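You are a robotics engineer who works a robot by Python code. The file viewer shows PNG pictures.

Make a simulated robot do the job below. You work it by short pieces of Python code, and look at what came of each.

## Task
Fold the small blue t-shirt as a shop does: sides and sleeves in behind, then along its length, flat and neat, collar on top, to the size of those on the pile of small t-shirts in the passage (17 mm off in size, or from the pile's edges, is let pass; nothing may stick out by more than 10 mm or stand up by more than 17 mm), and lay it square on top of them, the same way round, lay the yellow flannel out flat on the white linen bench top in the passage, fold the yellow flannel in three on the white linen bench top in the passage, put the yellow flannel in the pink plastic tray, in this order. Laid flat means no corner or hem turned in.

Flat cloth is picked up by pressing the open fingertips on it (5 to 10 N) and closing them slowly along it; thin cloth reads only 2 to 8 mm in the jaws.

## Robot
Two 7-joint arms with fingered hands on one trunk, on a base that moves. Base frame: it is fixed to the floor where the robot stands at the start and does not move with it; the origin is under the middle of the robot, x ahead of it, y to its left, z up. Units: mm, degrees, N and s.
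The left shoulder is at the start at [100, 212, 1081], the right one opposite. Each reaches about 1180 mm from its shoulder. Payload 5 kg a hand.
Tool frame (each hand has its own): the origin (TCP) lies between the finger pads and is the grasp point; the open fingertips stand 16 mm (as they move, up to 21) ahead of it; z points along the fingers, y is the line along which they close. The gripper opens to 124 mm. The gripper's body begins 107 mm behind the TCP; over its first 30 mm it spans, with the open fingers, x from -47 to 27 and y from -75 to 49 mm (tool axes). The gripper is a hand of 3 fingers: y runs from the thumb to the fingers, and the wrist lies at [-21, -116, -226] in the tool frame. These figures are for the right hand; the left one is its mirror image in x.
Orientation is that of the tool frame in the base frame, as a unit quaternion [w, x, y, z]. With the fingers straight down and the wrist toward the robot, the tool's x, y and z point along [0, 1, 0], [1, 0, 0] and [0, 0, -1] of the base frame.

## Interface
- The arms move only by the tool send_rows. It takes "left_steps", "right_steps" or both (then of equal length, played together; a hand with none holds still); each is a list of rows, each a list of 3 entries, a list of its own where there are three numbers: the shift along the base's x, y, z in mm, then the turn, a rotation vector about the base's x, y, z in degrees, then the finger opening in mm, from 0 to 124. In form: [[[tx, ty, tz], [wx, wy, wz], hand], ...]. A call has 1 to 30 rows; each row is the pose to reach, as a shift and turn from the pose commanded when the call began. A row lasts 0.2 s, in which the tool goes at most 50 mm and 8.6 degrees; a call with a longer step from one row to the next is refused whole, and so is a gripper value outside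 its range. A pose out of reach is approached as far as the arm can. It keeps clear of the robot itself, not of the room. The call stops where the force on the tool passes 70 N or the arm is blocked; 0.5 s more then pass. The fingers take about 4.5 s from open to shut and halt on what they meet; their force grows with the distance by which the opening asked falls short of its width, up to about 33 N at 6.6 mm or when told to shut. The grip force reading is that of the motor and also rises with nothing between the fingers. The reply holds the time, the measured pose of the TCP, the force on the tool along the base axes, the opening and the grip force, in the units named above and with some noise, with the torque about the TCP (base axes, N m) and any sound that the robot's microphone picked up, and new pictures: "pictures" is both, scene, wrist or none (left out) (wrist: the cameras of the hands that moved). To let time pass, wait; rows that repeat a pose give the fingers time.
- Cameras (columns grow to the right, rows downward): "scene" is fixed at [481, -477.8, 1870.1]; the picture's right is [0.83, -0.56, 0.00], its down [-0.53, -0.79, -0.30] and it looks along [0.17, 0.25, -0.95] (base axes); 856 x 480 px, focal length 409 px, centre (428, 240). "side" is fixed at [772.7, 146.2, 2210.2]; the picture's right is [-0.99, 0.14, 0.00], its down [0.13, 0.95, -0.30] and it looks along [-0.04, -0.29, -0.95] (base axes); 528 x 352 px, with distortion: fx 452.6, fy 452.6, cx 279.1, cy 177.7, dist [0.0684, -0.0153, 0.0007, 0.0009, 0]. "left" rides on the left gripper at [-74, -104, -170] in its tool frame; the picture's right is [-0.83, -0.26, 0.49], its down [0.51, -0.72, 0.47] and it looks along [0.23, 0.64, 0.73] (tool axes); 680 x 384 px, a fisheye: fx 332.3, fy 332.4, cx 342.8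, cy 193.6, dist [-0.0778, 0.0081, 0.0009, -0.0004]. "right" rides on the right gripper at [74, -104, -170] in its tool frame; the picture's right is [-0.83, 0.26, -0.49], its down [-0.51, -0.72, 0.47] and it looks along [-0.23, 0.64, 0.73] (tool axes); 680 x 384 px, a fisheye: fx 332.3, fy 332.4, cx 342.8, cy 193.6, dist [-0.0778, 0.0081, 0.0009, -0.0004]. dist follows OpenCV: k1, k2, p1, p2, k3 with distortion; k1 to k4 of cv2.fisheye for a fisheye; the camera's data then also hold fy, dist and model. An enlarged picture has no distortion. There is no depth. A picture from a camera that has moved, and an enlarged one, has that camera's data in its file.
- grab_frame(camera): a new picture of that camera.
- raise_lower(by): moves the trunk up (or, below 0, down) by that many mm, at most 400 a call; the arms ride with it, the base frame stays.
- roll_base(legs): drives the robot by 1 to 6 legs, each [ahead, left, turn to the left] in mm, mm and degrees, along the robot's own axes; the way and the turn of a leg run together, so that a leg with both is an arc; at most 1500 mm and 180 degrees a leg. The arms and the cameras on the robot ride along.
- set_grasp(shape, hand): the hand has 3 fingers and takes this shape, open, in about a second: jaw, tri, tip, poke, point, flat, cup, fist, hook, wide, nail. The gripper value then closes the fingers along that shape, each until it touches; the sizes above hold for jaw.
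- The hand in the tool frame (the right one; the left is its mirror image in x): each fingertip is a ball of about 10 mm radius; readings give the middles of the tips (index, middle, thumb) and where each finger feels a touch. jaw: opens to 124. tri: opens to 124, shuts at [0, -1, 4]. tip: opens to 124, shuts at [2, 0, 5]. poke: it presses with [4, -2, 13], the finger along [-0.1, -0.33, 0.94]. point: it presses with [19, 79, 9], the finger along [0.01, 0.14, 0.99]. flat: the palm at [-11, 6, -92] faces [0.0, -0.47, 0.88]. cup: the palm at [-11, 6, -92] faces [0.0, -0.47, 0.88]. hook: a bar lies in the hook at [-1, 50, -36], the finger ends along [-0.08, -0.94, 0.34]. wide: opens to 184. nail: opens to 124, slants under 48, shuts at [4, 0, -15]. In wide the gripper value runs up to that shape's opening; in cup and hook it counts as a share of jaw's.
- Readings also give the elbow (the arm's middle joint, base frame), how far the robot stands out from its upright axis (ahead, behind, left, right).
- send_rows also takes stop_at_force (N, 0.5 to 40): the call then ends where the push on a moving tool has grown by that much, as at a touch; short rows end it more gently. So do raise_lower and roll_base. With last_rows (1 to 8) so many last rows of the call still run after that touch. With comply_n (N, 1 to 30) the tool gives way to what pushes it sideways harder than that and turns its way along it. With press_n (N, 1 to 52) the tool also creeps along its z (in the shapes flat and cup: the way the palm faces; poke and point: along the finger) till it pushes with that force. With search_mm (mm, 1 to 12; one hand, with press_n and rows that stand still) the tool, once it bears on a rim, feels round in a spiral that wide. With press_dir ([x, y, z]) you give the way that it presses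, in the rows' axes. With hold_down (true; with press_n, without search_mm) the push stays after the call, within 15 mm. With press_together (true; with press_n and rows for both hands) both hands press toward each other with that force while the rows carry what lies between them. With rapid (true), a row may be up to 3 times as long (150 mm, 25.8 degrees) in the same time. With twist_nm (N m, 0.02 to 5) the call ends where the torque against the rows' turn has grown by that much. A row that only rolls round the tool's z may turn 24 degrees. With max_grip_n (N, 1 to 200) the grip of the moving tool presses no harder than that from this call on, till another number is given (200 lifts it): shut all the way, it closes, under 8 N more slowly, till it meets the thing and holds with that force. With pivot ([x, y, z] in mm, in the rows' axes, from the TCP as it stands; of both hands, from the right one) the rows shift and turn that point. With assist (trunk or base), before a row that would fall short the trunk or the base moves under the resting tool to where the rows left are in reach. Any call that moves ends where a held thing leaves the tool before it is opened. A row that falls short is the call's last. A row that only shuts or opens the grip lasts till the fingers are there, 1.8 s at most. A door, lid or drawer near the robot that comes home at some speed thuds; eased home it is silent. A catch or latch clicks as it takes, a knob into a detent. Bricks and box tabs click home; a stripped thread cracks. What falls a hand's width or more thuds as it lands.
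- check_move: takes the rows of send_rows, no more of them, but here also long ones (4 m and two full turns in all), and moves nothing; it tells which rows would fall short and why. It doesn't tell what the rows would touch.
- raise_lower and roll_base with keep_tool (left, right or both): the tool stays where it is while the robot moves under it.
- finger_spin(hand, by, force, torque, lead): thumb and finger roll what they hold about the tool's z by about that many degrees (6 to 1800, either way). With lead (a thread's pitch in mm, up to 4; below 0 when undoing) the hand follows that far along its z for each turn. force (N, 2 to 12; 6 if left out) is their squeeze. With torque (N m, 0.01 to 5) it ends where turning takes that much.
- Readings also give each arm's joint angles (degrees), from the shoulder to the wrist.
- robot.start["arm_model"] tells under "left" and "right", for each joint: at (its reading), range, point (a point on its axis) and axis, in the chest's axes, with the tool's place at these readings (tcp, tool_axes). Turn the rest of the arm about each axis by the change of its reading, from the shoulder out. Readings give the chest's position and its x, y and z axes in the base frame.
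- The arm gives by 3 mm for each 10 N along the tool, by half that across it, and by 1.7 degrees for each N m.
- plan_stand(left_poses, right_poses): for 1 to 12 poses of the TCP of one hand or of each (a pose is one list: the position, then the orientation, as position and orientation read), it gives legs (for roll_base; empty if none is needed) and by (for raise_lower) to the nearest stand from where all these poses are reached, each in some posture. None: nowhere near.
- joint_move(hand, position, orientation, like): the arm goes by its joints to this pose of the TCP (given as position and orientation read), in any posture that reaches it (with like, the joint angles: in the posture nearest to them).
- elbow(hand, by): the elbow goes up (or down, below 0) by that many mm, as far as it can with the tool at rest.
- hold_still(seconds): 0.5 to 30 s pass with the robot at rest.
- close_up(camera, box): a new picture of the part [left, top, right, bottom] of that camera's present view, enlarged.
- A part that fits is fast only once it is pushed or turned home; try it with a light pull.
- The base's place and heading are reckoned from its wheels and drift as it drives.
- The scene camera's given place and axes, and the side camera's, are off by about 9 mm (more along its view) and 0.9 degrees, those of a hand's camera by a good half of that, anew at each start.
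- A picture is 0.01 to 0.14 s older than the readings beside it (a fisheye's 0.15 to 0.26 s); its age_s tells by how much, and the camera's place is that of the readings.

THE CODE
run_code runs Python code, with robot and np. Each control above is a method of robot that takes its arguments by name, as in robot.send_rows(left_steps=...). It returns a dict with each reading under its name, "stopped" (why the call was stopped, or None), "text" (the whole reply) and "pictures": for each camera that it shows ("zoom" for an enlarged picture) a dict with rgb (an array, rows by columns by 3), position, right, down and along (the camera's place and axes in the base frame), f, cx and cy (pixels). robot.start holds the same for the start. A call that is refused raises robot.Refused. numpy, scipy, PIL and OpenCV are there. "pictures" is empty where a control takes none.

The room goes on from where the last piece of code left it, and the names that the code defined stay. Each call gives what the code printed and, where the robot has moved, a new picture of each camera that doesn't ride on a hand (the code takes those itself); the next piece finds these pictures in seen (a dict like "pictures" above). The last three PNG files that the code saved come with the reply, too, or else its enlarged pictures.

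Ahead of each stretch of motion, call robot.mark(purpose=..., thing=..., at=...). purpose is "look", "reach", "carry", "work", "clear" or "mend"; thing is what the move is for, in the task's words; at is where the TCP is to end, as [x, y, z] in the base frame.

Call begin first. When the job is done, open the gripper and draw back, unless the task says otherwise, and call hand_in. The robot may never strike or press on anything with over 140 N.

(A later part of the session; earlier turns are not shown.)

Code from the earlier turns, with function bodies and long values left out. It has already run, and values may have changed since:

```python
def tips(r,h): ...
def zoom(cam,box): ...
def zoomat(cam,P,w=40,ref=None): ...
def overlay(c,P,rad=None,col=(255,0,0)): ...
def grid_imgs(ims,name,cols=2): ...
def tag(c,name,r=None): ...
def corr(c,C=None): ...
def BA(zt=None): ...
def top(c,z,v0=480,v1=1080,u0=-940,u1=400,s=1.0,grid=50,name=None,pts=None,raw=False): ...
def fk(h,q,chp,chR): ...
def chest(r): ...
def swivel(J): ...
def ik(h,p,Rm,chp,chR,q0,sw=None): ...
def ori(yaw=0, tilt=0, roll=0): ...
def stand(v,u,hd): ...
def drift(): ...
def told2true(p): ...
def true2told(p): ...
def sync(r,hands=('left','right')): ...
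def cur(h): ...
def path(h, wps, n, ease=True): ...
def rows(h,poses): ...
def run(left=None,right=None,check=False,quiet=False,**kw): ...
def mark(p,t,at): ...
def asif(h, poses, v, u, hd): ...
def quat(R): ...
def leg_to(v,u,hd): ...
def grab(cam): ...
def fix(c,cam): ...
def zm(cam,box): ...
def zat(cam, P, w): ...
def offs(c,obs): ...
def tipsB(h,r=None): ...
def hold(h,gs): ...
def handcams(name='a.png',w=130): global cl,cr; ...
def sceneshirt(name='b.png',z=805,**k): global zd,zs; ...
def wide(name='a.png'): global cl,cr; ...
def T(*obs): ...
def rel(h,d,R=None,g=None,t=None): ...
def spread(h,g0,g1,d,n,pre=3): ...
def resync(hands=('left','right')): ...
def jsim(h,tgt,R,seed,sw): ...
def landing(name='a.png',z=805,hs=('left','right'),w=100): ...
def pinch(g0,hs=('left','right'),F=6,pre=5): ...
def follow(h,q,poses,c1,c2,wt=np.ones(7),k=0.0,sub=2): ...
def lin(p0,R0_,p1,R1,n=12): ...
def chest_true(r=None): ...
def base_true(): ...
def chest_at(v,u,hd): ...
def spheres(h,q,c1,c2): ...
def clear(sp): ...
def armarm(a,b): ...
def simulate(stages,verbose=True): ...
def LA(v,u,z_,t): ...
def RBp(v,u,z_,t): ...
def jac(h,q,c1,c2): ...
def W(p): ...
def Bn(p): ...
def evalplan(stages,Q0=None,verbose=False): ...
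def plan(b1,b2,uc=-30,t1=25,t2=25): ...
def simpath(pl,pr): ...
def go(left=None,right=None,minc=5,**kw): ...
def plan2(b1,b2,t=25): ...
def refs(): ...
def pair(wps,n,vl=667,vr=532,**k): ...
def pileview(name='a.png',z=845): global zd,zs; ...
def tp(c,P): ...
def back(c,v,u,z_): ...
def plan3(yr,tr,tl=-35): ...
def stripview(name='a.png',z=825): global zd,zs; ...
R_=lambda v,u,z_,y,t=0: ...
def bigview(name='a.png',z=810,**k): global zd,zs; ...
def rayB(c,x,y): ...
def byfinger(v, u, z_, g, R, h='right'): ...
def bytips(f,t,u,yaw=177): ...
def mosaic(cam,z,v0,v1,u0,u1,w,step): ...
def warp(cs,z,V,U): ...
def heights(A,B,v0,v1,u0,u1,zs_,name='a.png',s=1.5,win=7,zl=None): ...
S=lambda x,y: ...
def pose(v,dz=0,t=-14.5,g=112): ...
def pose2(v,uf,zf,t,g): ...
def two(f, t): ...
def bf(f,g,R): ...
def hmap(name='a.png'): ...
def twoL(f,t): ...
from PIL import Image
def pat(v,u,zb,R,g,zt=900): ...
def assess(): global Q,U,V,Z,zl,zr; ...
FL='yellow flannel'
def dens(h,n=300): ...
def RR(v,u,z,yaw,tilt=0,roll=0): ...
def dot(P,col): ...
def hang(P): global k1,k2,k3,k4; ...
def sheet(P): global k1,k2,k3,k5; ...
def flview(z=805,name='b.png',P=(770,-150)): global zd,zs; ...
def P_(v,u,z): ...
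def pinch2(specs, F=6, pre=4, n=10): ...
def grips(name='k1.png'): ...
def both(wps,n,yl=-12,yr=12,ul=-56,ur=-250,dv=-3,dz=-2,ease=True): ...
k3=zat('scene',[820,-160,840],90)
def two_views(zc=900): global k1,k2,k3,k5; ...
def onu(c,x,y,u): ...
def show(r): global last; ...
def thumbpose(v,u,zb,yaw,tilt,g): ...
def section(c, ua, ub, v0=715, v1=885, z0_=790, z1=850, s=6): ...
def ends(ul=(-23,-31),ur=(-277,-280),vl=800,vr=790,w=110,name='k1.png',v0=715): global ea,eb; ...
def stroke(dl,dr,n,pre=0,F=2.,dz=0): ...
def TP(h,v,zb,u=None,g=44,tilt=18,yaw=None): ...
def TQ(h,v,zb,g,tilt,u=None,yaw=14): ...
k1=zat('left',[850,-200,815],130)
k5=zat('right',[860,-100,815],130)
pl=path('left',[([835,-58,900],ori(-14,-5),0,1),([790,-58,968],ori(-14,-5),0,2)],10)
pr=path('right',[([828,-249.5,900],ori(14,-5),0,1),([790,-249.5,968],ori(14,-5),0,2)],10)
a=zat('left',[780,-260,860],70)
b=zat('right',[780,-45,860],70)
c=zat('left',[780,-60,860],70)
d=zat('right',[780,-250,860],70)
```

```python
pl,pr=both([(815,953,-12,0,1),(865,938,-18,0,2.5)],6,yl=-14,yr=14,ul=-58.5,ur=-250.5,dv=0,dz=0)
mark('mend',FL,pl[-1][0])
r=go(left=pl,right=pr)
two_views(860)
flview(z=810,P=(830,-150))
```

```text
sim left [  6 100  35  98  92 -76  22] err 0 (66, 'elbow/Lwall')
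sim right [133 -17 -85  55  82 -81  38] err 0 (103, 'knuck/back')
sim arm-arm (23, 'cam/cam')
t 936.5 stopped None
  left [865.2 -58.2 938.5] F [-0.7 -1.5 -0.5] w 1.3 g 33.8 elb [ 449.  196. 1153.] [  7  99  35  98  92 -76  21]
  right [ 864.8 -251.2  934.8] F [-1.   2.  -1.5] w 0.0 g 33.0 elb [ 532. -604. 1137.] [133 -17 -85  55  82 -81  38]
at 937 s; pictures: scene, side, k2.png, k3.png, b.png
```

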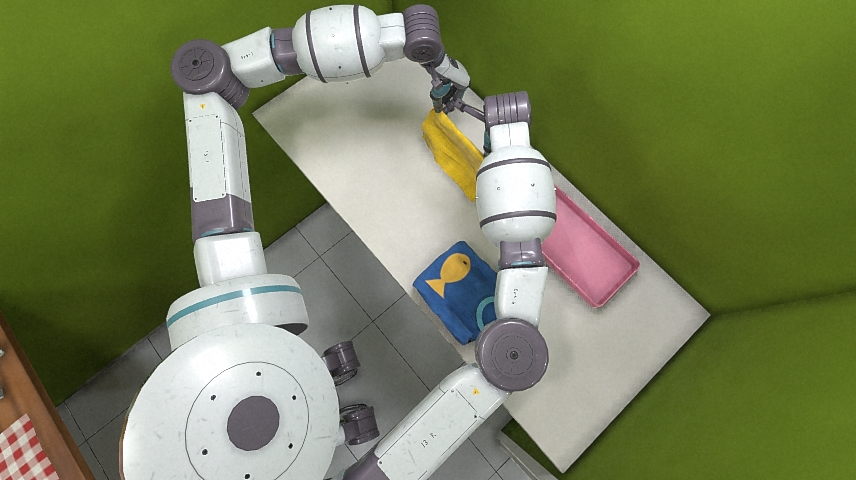

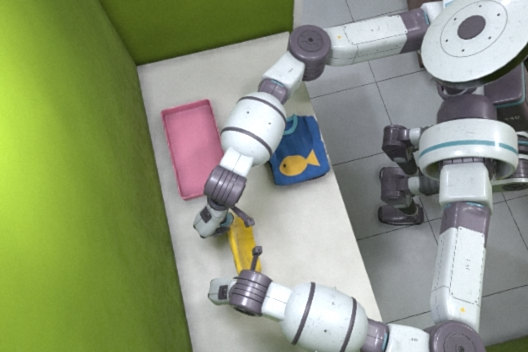

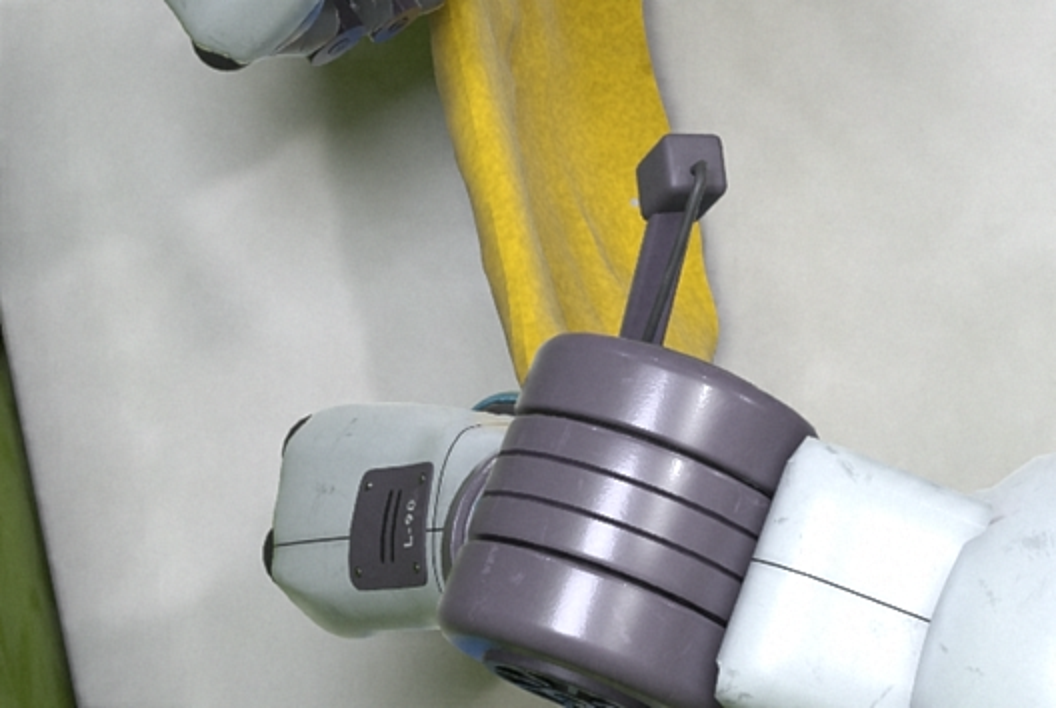

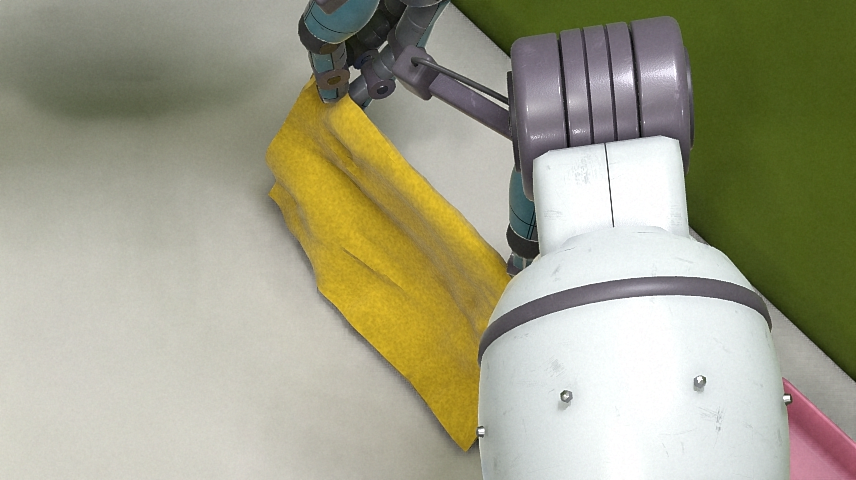

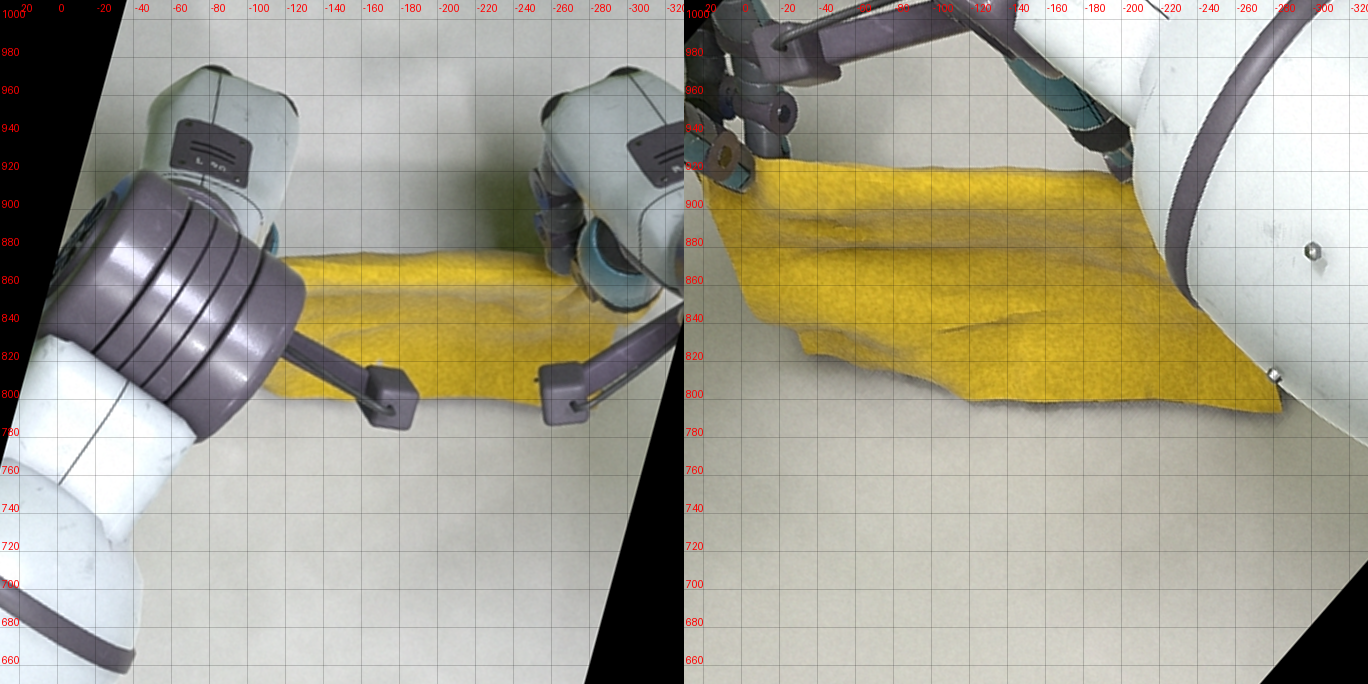

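```python
a=zat('left',[825,-60,815],60); b=zat('right',[825,-60,815],50); c=zat('scene',[820,-70,815],40)
grid_imgs([a['rgb'],b['rgb']],'k1.png'); Image.fromarray(c['rgb']).save('k3.png')
Image.fromarray(np.vstack([grab('left')['rgb'],grab('right')['rgb']])).save('k2.png')
```

```text
at 937 s; pictures: k1.png, k3.png, k2.png
```

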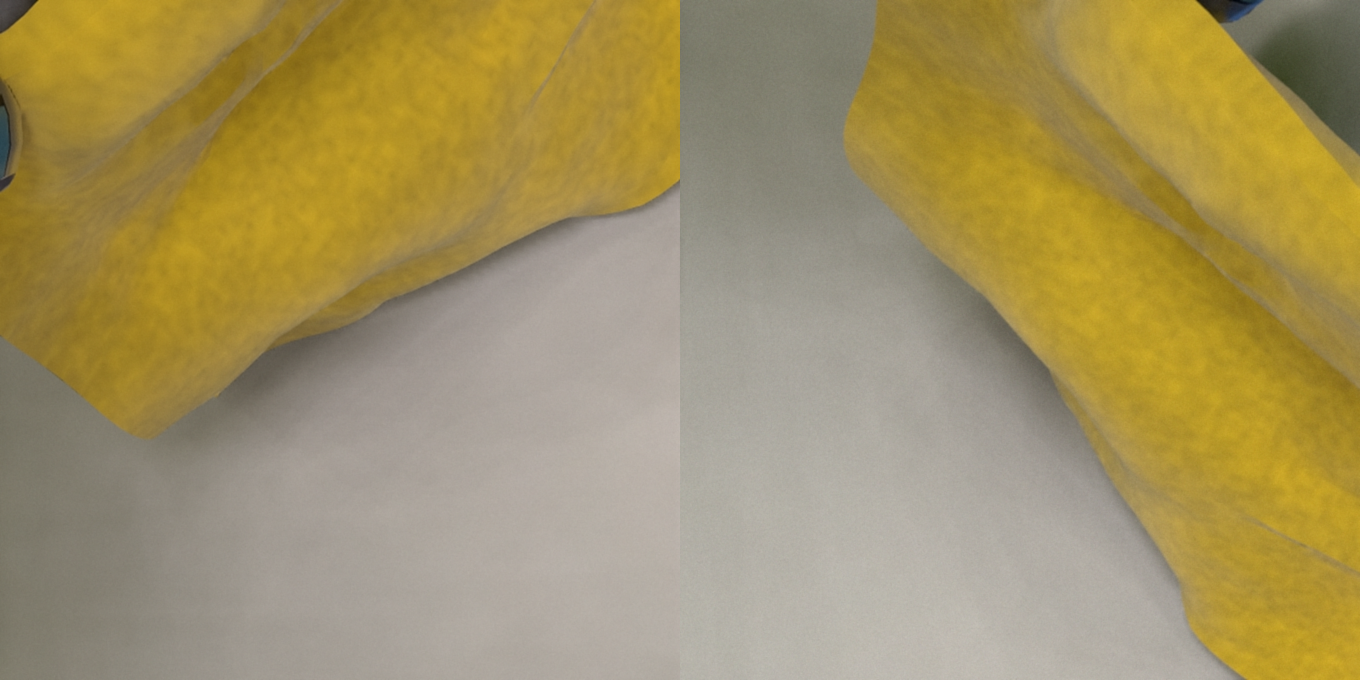

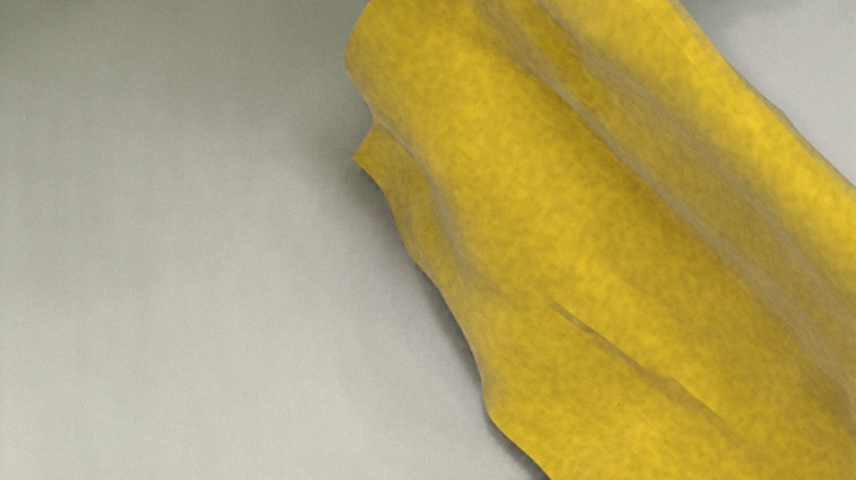

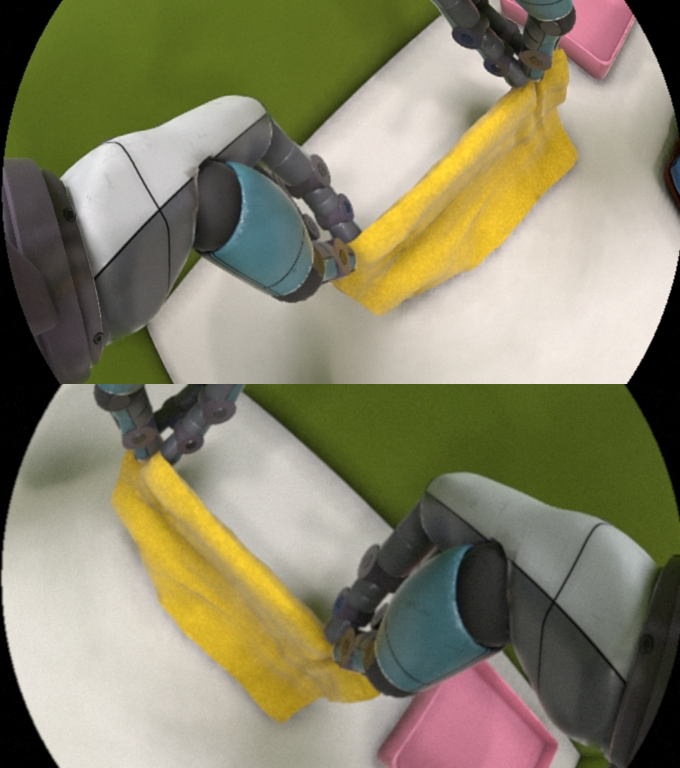

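```python
pl,pr=both([(890,915,-5,0,1.2),(878,900,10,0,2.2),(850,888,20,0,3.2),(820,878,22,0,4.2)],11,yl=-14,yr=14,ul=-58.5,ur=-250.5,dv=0,dz=3)
mark('mend',FL,pl[-1][0])
r=go(left=pl,right=pr)
two_views(840)
flview(z=806,P=(810,-150))
```

```text
sim left [  6  60  45 126  53 -58  23] err 0 (62, 'barrel/bench')
sim right [129  -1 -97  99  33 -64  83] err 0 (94, 'knuck/back')
sim arm-arm (28, 'cam/cam')
t 939.7 stopped None
  left [820.4 -58.7 877.5] F [ 0.3 -2.5 -1.1] w 1.1 g 33.0 elb [282. 222. 893.] [  4  61  46 126  53 -56  24]
  right [ 820.3 -251.9  880. ] F [-0.1  2.1 -1.8] w 0.0 g 32.9 elb [ 514. -743. 1071.] [125  -1 -93  99  31 -67  79]
at 940 s; pictures: scene, side, k2.png, k3.png, b.png
```

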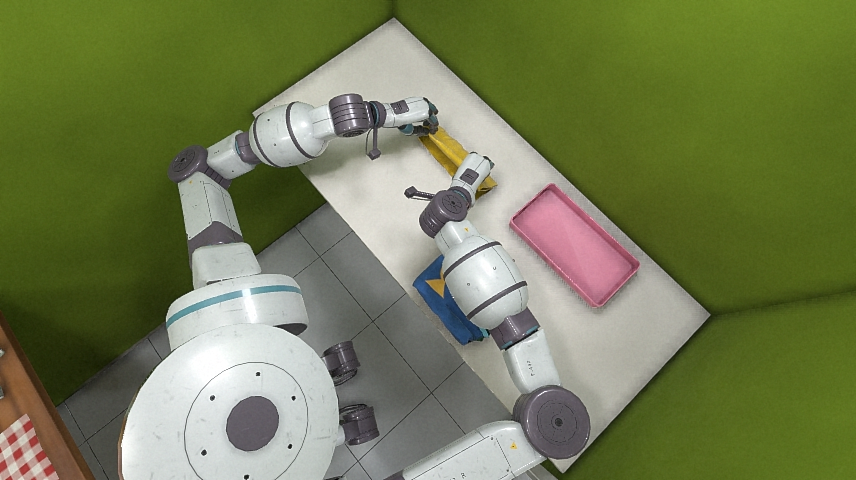

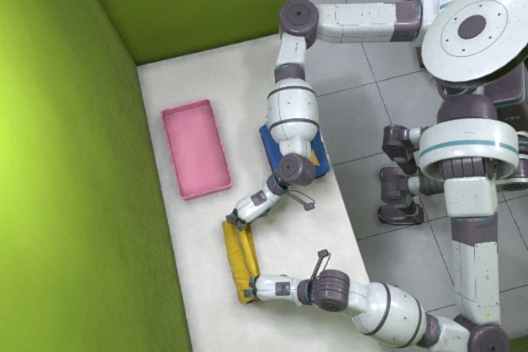

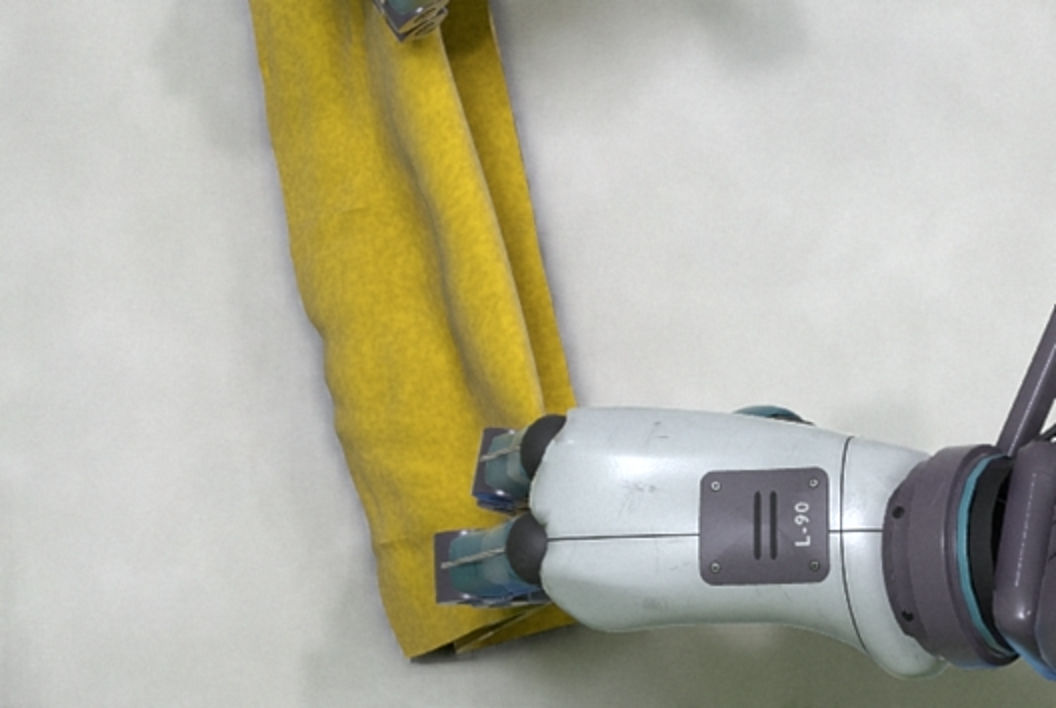

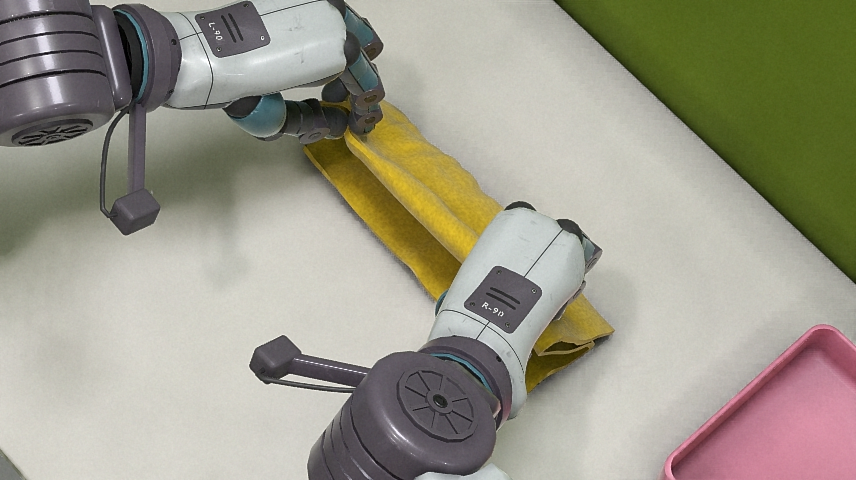

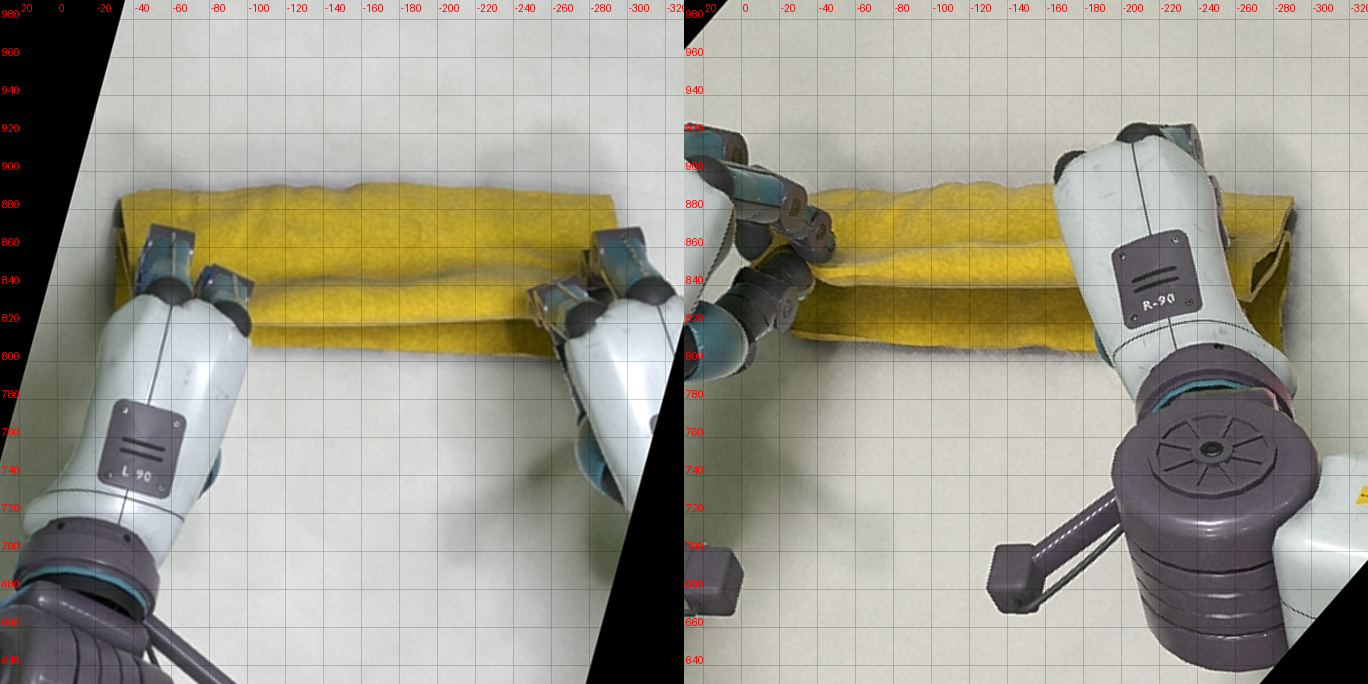

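```python
c=zat('scene',[865,-285,820],28); d=zat('side',[865,-40,820],25)
Image.fromarray(c['rgb']).save('k3.png'); Image.fromarray(d['rgb']).save('k2.png')
grid_imgs([k1['rgb'],k5['rgb']],'k1.png')
```

```text
at 940 s; pictures: k3.png, k2.png, k1.png
```

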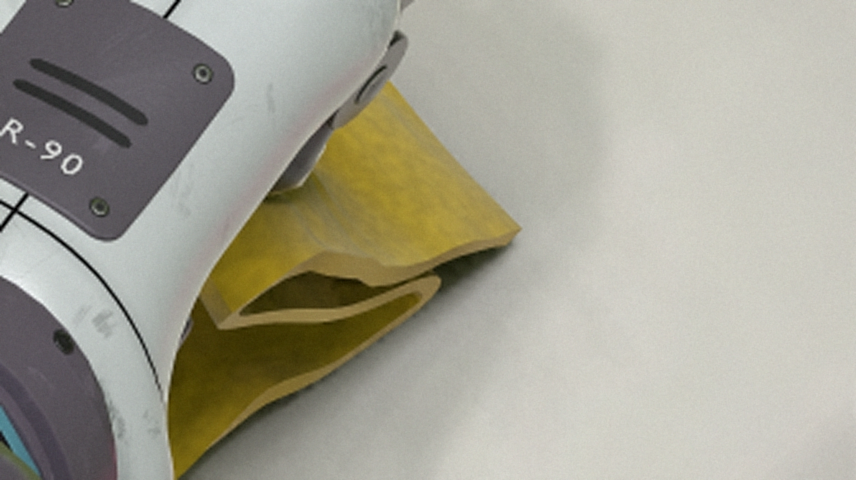

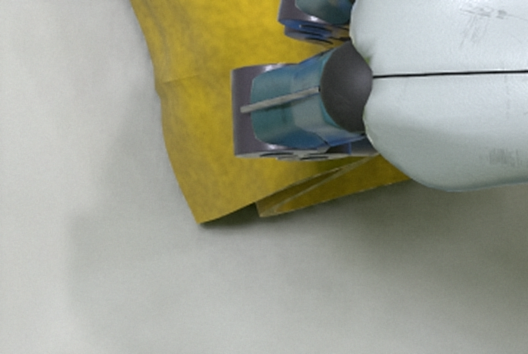

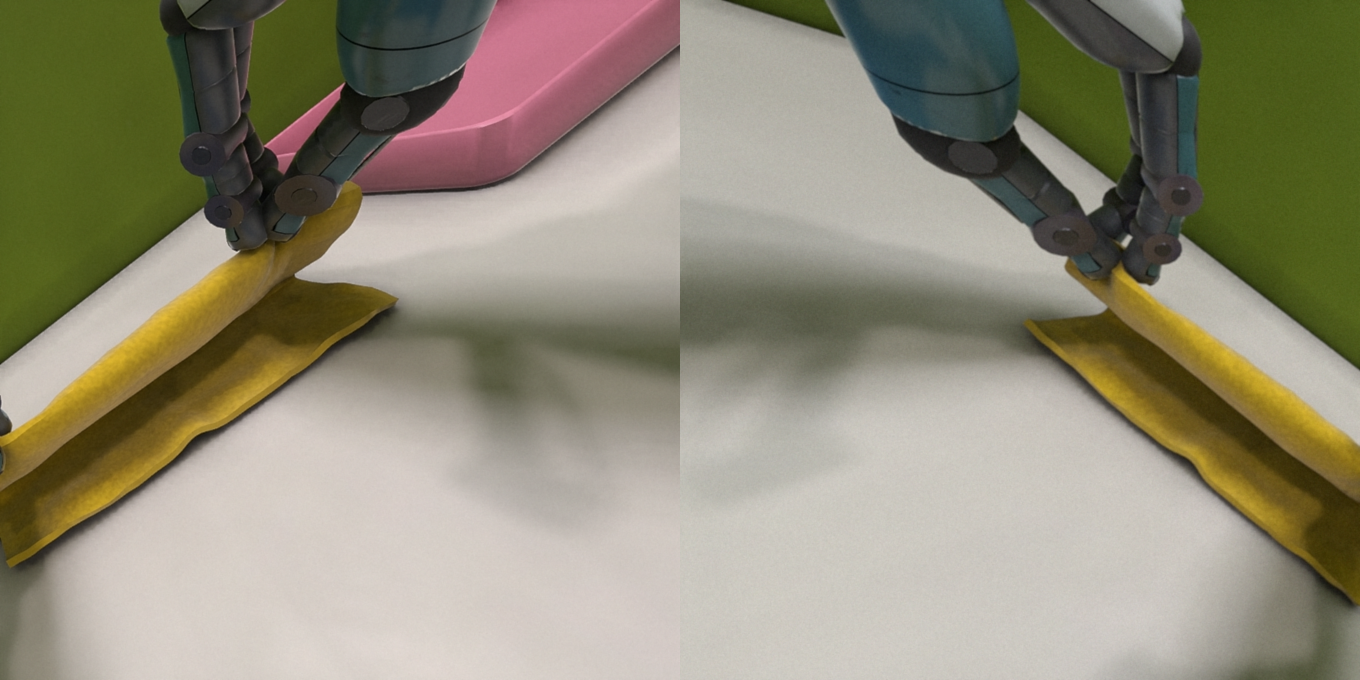

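```python
pl,pr=both([(838,858,22,0,1),(880,846,20,0,2.3),(920,838,14,0,3.6)],9,yl=-14,yr=14,ul=-58.5,ur=-250.5,dv=0,dz=1)
mark('mend',FL,pl[-1][0])
r=go(left=pl,right=pr)
two_views(820)
flview(z=806,P=(890,-150))
```

```text
sim left [ 12  80  26 108  59 -47  30] err 0 (58, 'barrel/bench')
sim right [124  -8 -94  76  44 -56  64] err 0 (86, 'thumb/bench')
sim arm-arm (69, 'cam/cam')
t 941.9 stopped None
  left [920.3 -58.3 837.5] F [-0.  -1.8 -0.6] w 1.1 g 32.9 elb [ 382.  228. 1004.] [ 12  80  26 108  59 -47  29]
  right [ 920.  -250.1  839.7] F [-0.5  1.5 -1. ] w 0.0 g 33.3 elb [ 527. -684. 1043.] [122  -8 -91  76  42 -58  62]
at 942 s; pictures: scene, side, k2.png, k3.png, b.png
```

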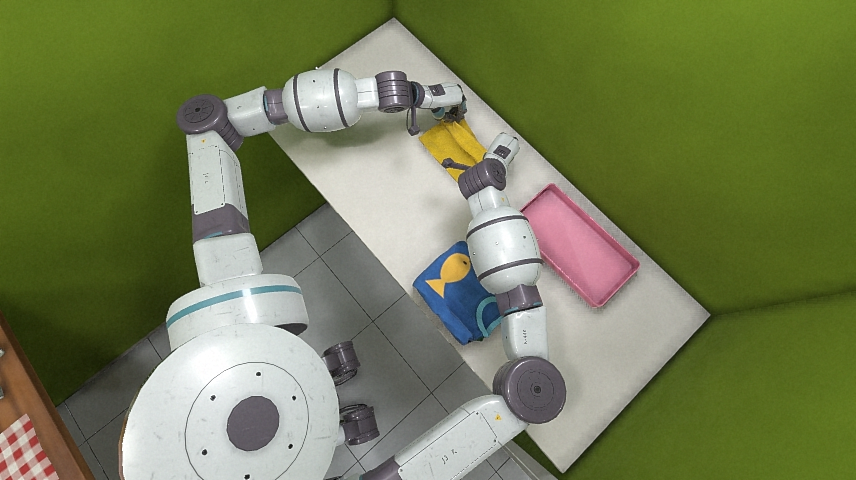

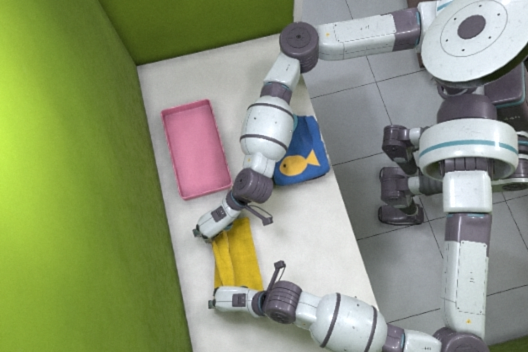

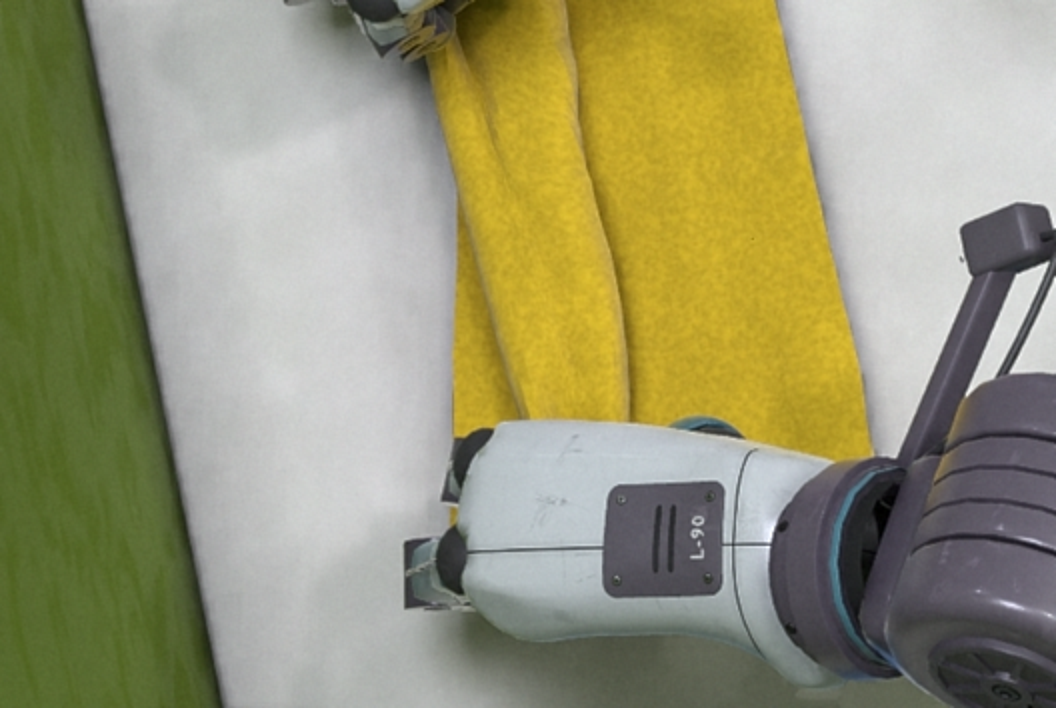

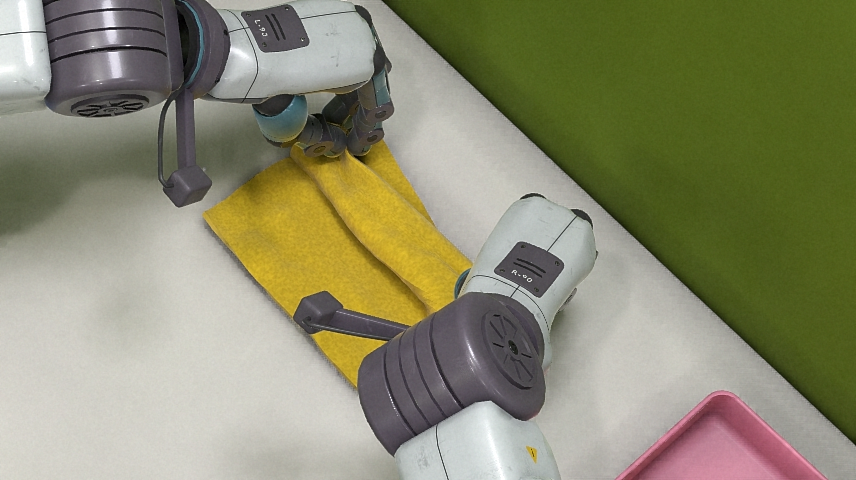

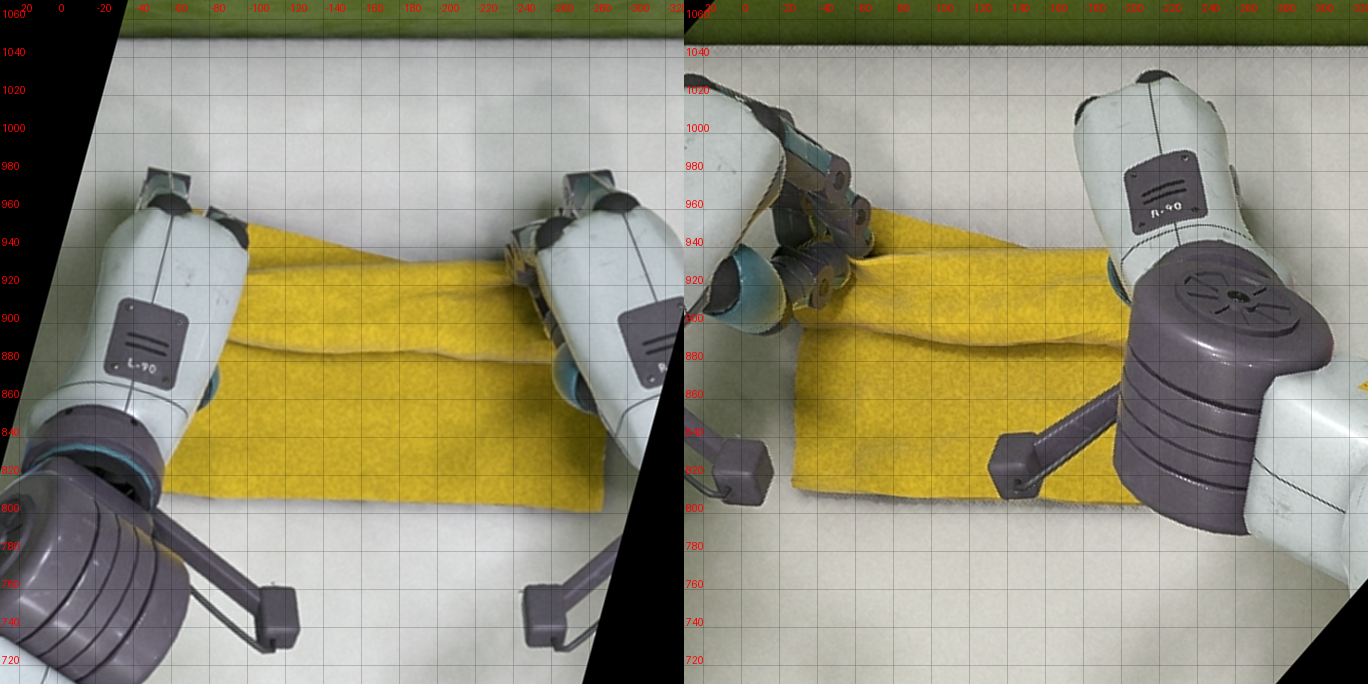

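```python
pl,pr=both([(920,839,12,12,3),(920,842,8,30,7),(916,872,6,30,9.5),(865,872,4,30,12),(838,834,3,30,14.5)],15,yl=-14,yr=14,ul=-62,ur=-250,dv=-6,dz=0,ease=False)
mark('mend',FL,pl[-1][0])
r=go(left=pl,right=pr)
k1=zat('left',[890,-220,815],130);k5=zat('right',[890,-90,815],130)
grid_imgs([k1['rgb'],k5['rgb']],'k1.png')
c=zat('scene',[905,-285,815],35);Image.fromarray(c['rgb']).save('k3.png')
flview(z=806,P=(860,-150))
```

```text
sim left [ 12  73  33 116  63 -67  25] err 0 (67, 'elbow/Lwall')
sim right [123  -6 -90  85  52 -69  62] err 0 (88, 'thumb/bench')
sim arm-arm (51, 'cam/cam')
t 945.3 stopped None
  left [838.3 -62.3 833.8] F [-0.1  0.4 -0.8] w 27.9 g 0.0 elb [358. 227. 960.] [ 12  73  33 116  63 -66  25]
  right [ 832.4 -250.3  833.6] F [-1.2 -0.1 -2. ] w 30.4 g 0.0 elb [ 524. -701. 1058.] [123  -6 -90  85  52 -69  62]
at 945 s; pictures: scene, side, k1.png, k3.png, b.png
```

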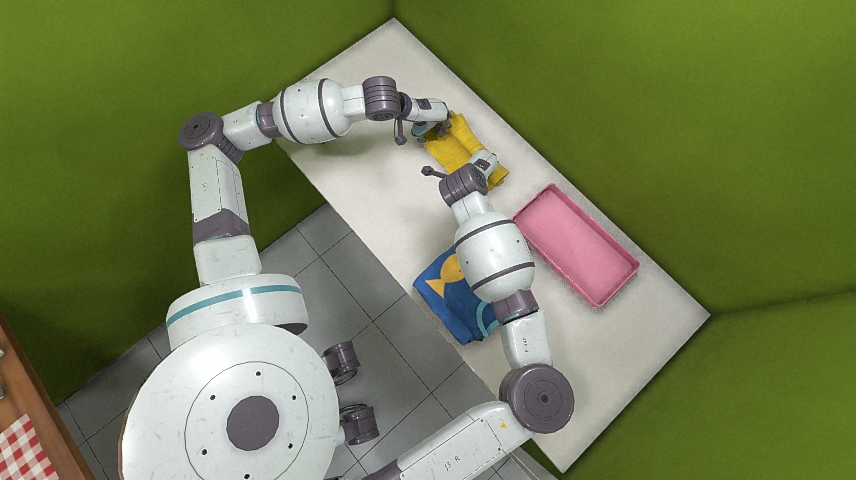

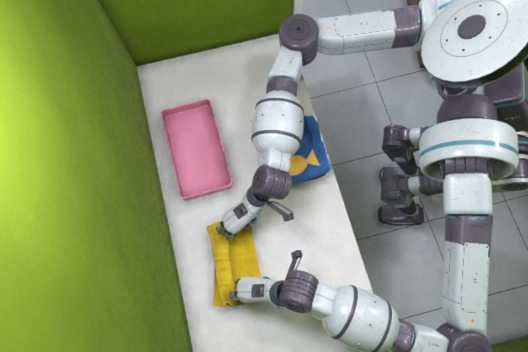

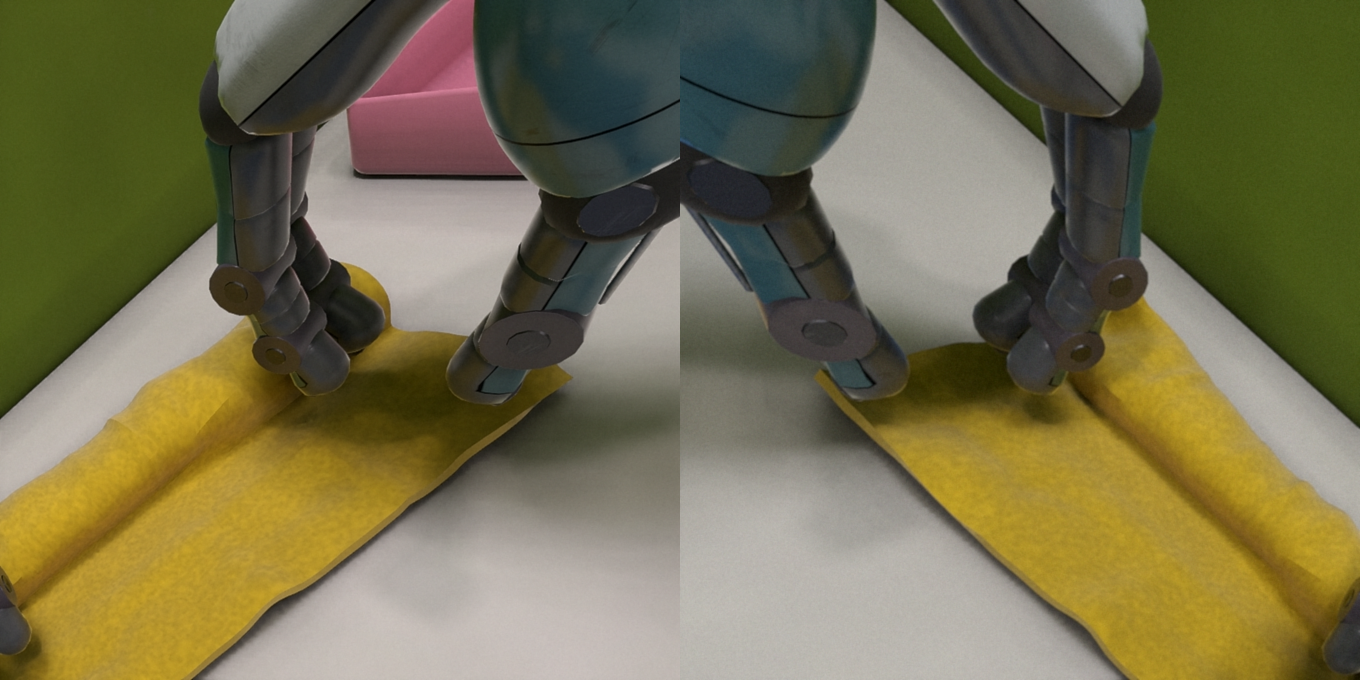

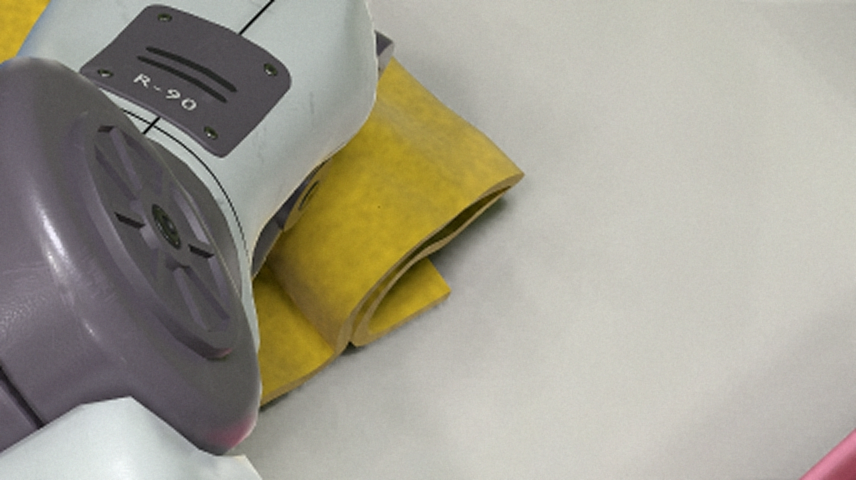

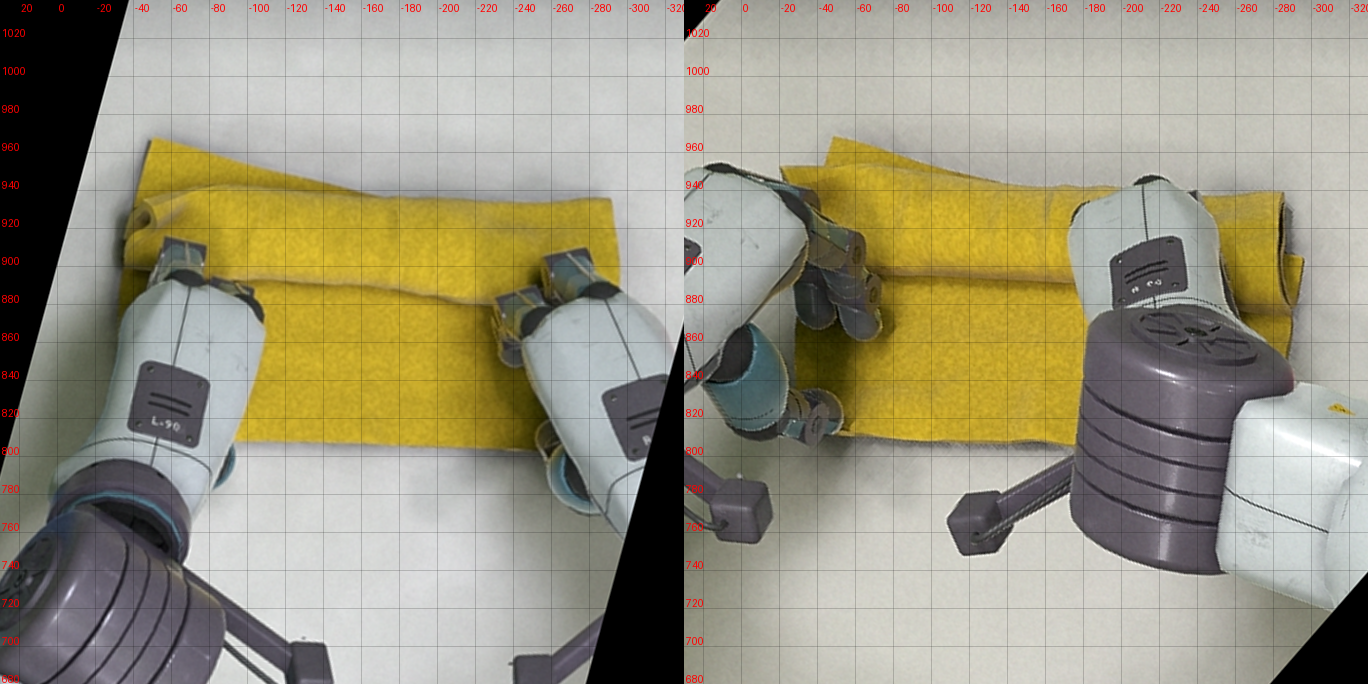

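```python
a={}
for h,z in(('left',822),('right',819)):
    p,R,g=cur(h); a[h]=[(np.array([p[0]+3*k/2,p[1],p[2]+(z-p[2])*k/2]),R,g) for k in(1,2)]
mark('mend',FL,a['left'][-1][0]+[-80,0,0])
r=run(**a,quiet=True)
r=stroke(-80,-80,8,pre=2,F=2.5)
c=zat('scene',[860,-285,815],45);Image.fromarray(c['rgb']).save('k3.png')
flview(z=806,P=(830,-150))
```

```text
t 948.6 stopped None
  left [759.9 -61.7 818.6] F [0.4 0.5 4. ] w 29.8 g 0.1 elb [292. 220. 893.] [  6  62  42 126  59 -74  23]
  right [ 755.7 -250.4  815.8] F [0.5 0.1 4.4] w 23.2 g 0.6 elb [ 516. -727. 1037.] [121  -2 -91  98  47 -74  70]
at 949 s; pictures: scene, side, k3.png, b.png
```

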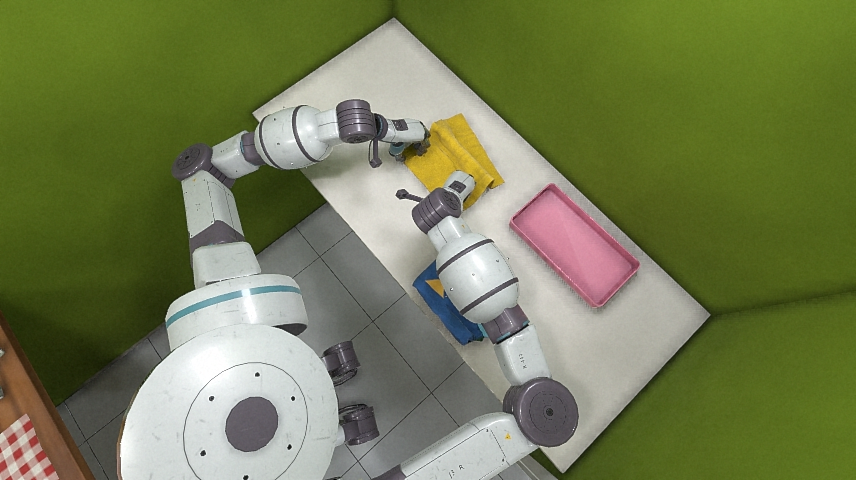

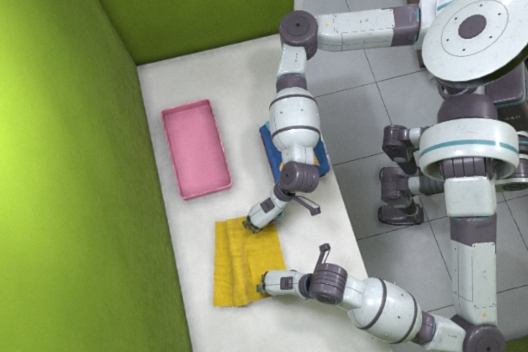

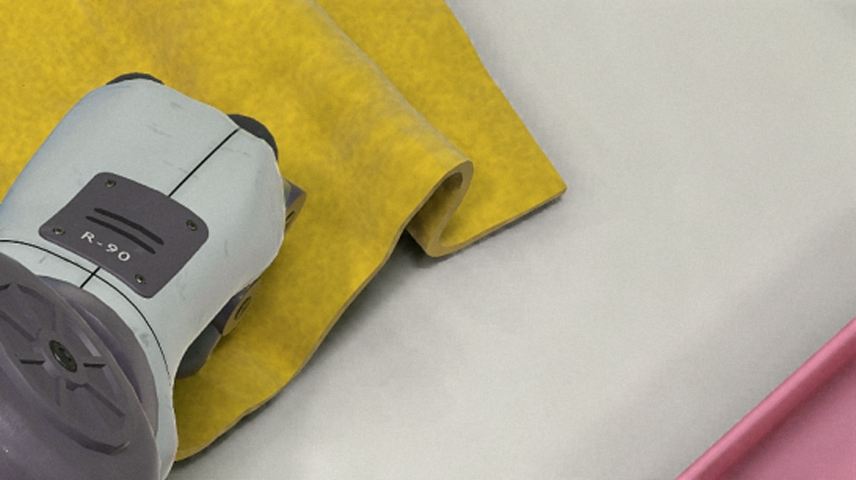

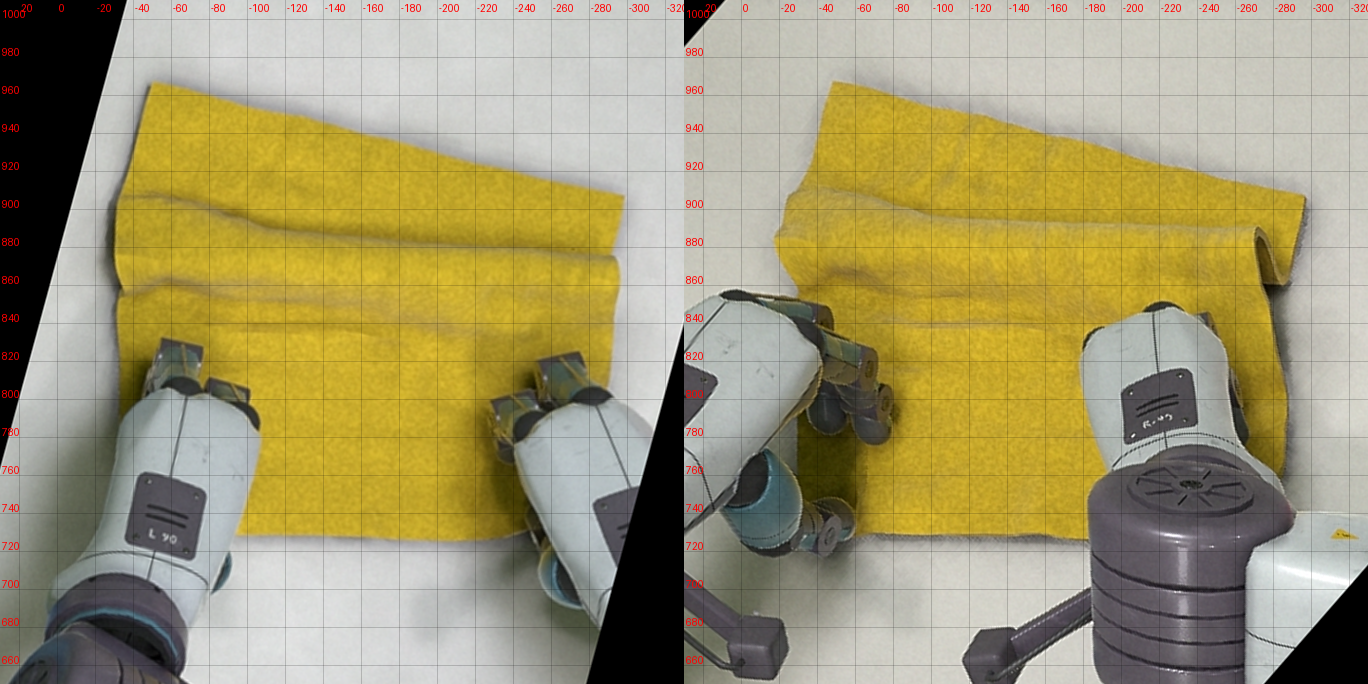

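```python
mark('mend',FL,cur('left')[0]+[-90,0,0])
r=stroke(-92,-92,9,pre=0,F=2.5)
c=zat('scene',[810,-270,810],60);Image.fromarray(c['rgb']).save('k3.png')
flview(z=805,P=(770,-150))
```

```text
t 951.3 stopped None
  left [667.9 -61.5 818.9] F [0.5 0.7 2.2] w 29.6 g 0.0 elb [214. 205. 846.] [  0  51  52 138  59 -80  21]
  right [ 663.6 -250.2  816.2] F [-0.1 -0.5  3.2] w 23.6 g 1.1 elb [ 511. -742. 1024.] [119   0 -91 111  44 -83  78]
at 951 s; pictures: scene, side, k3.png, b.png
```

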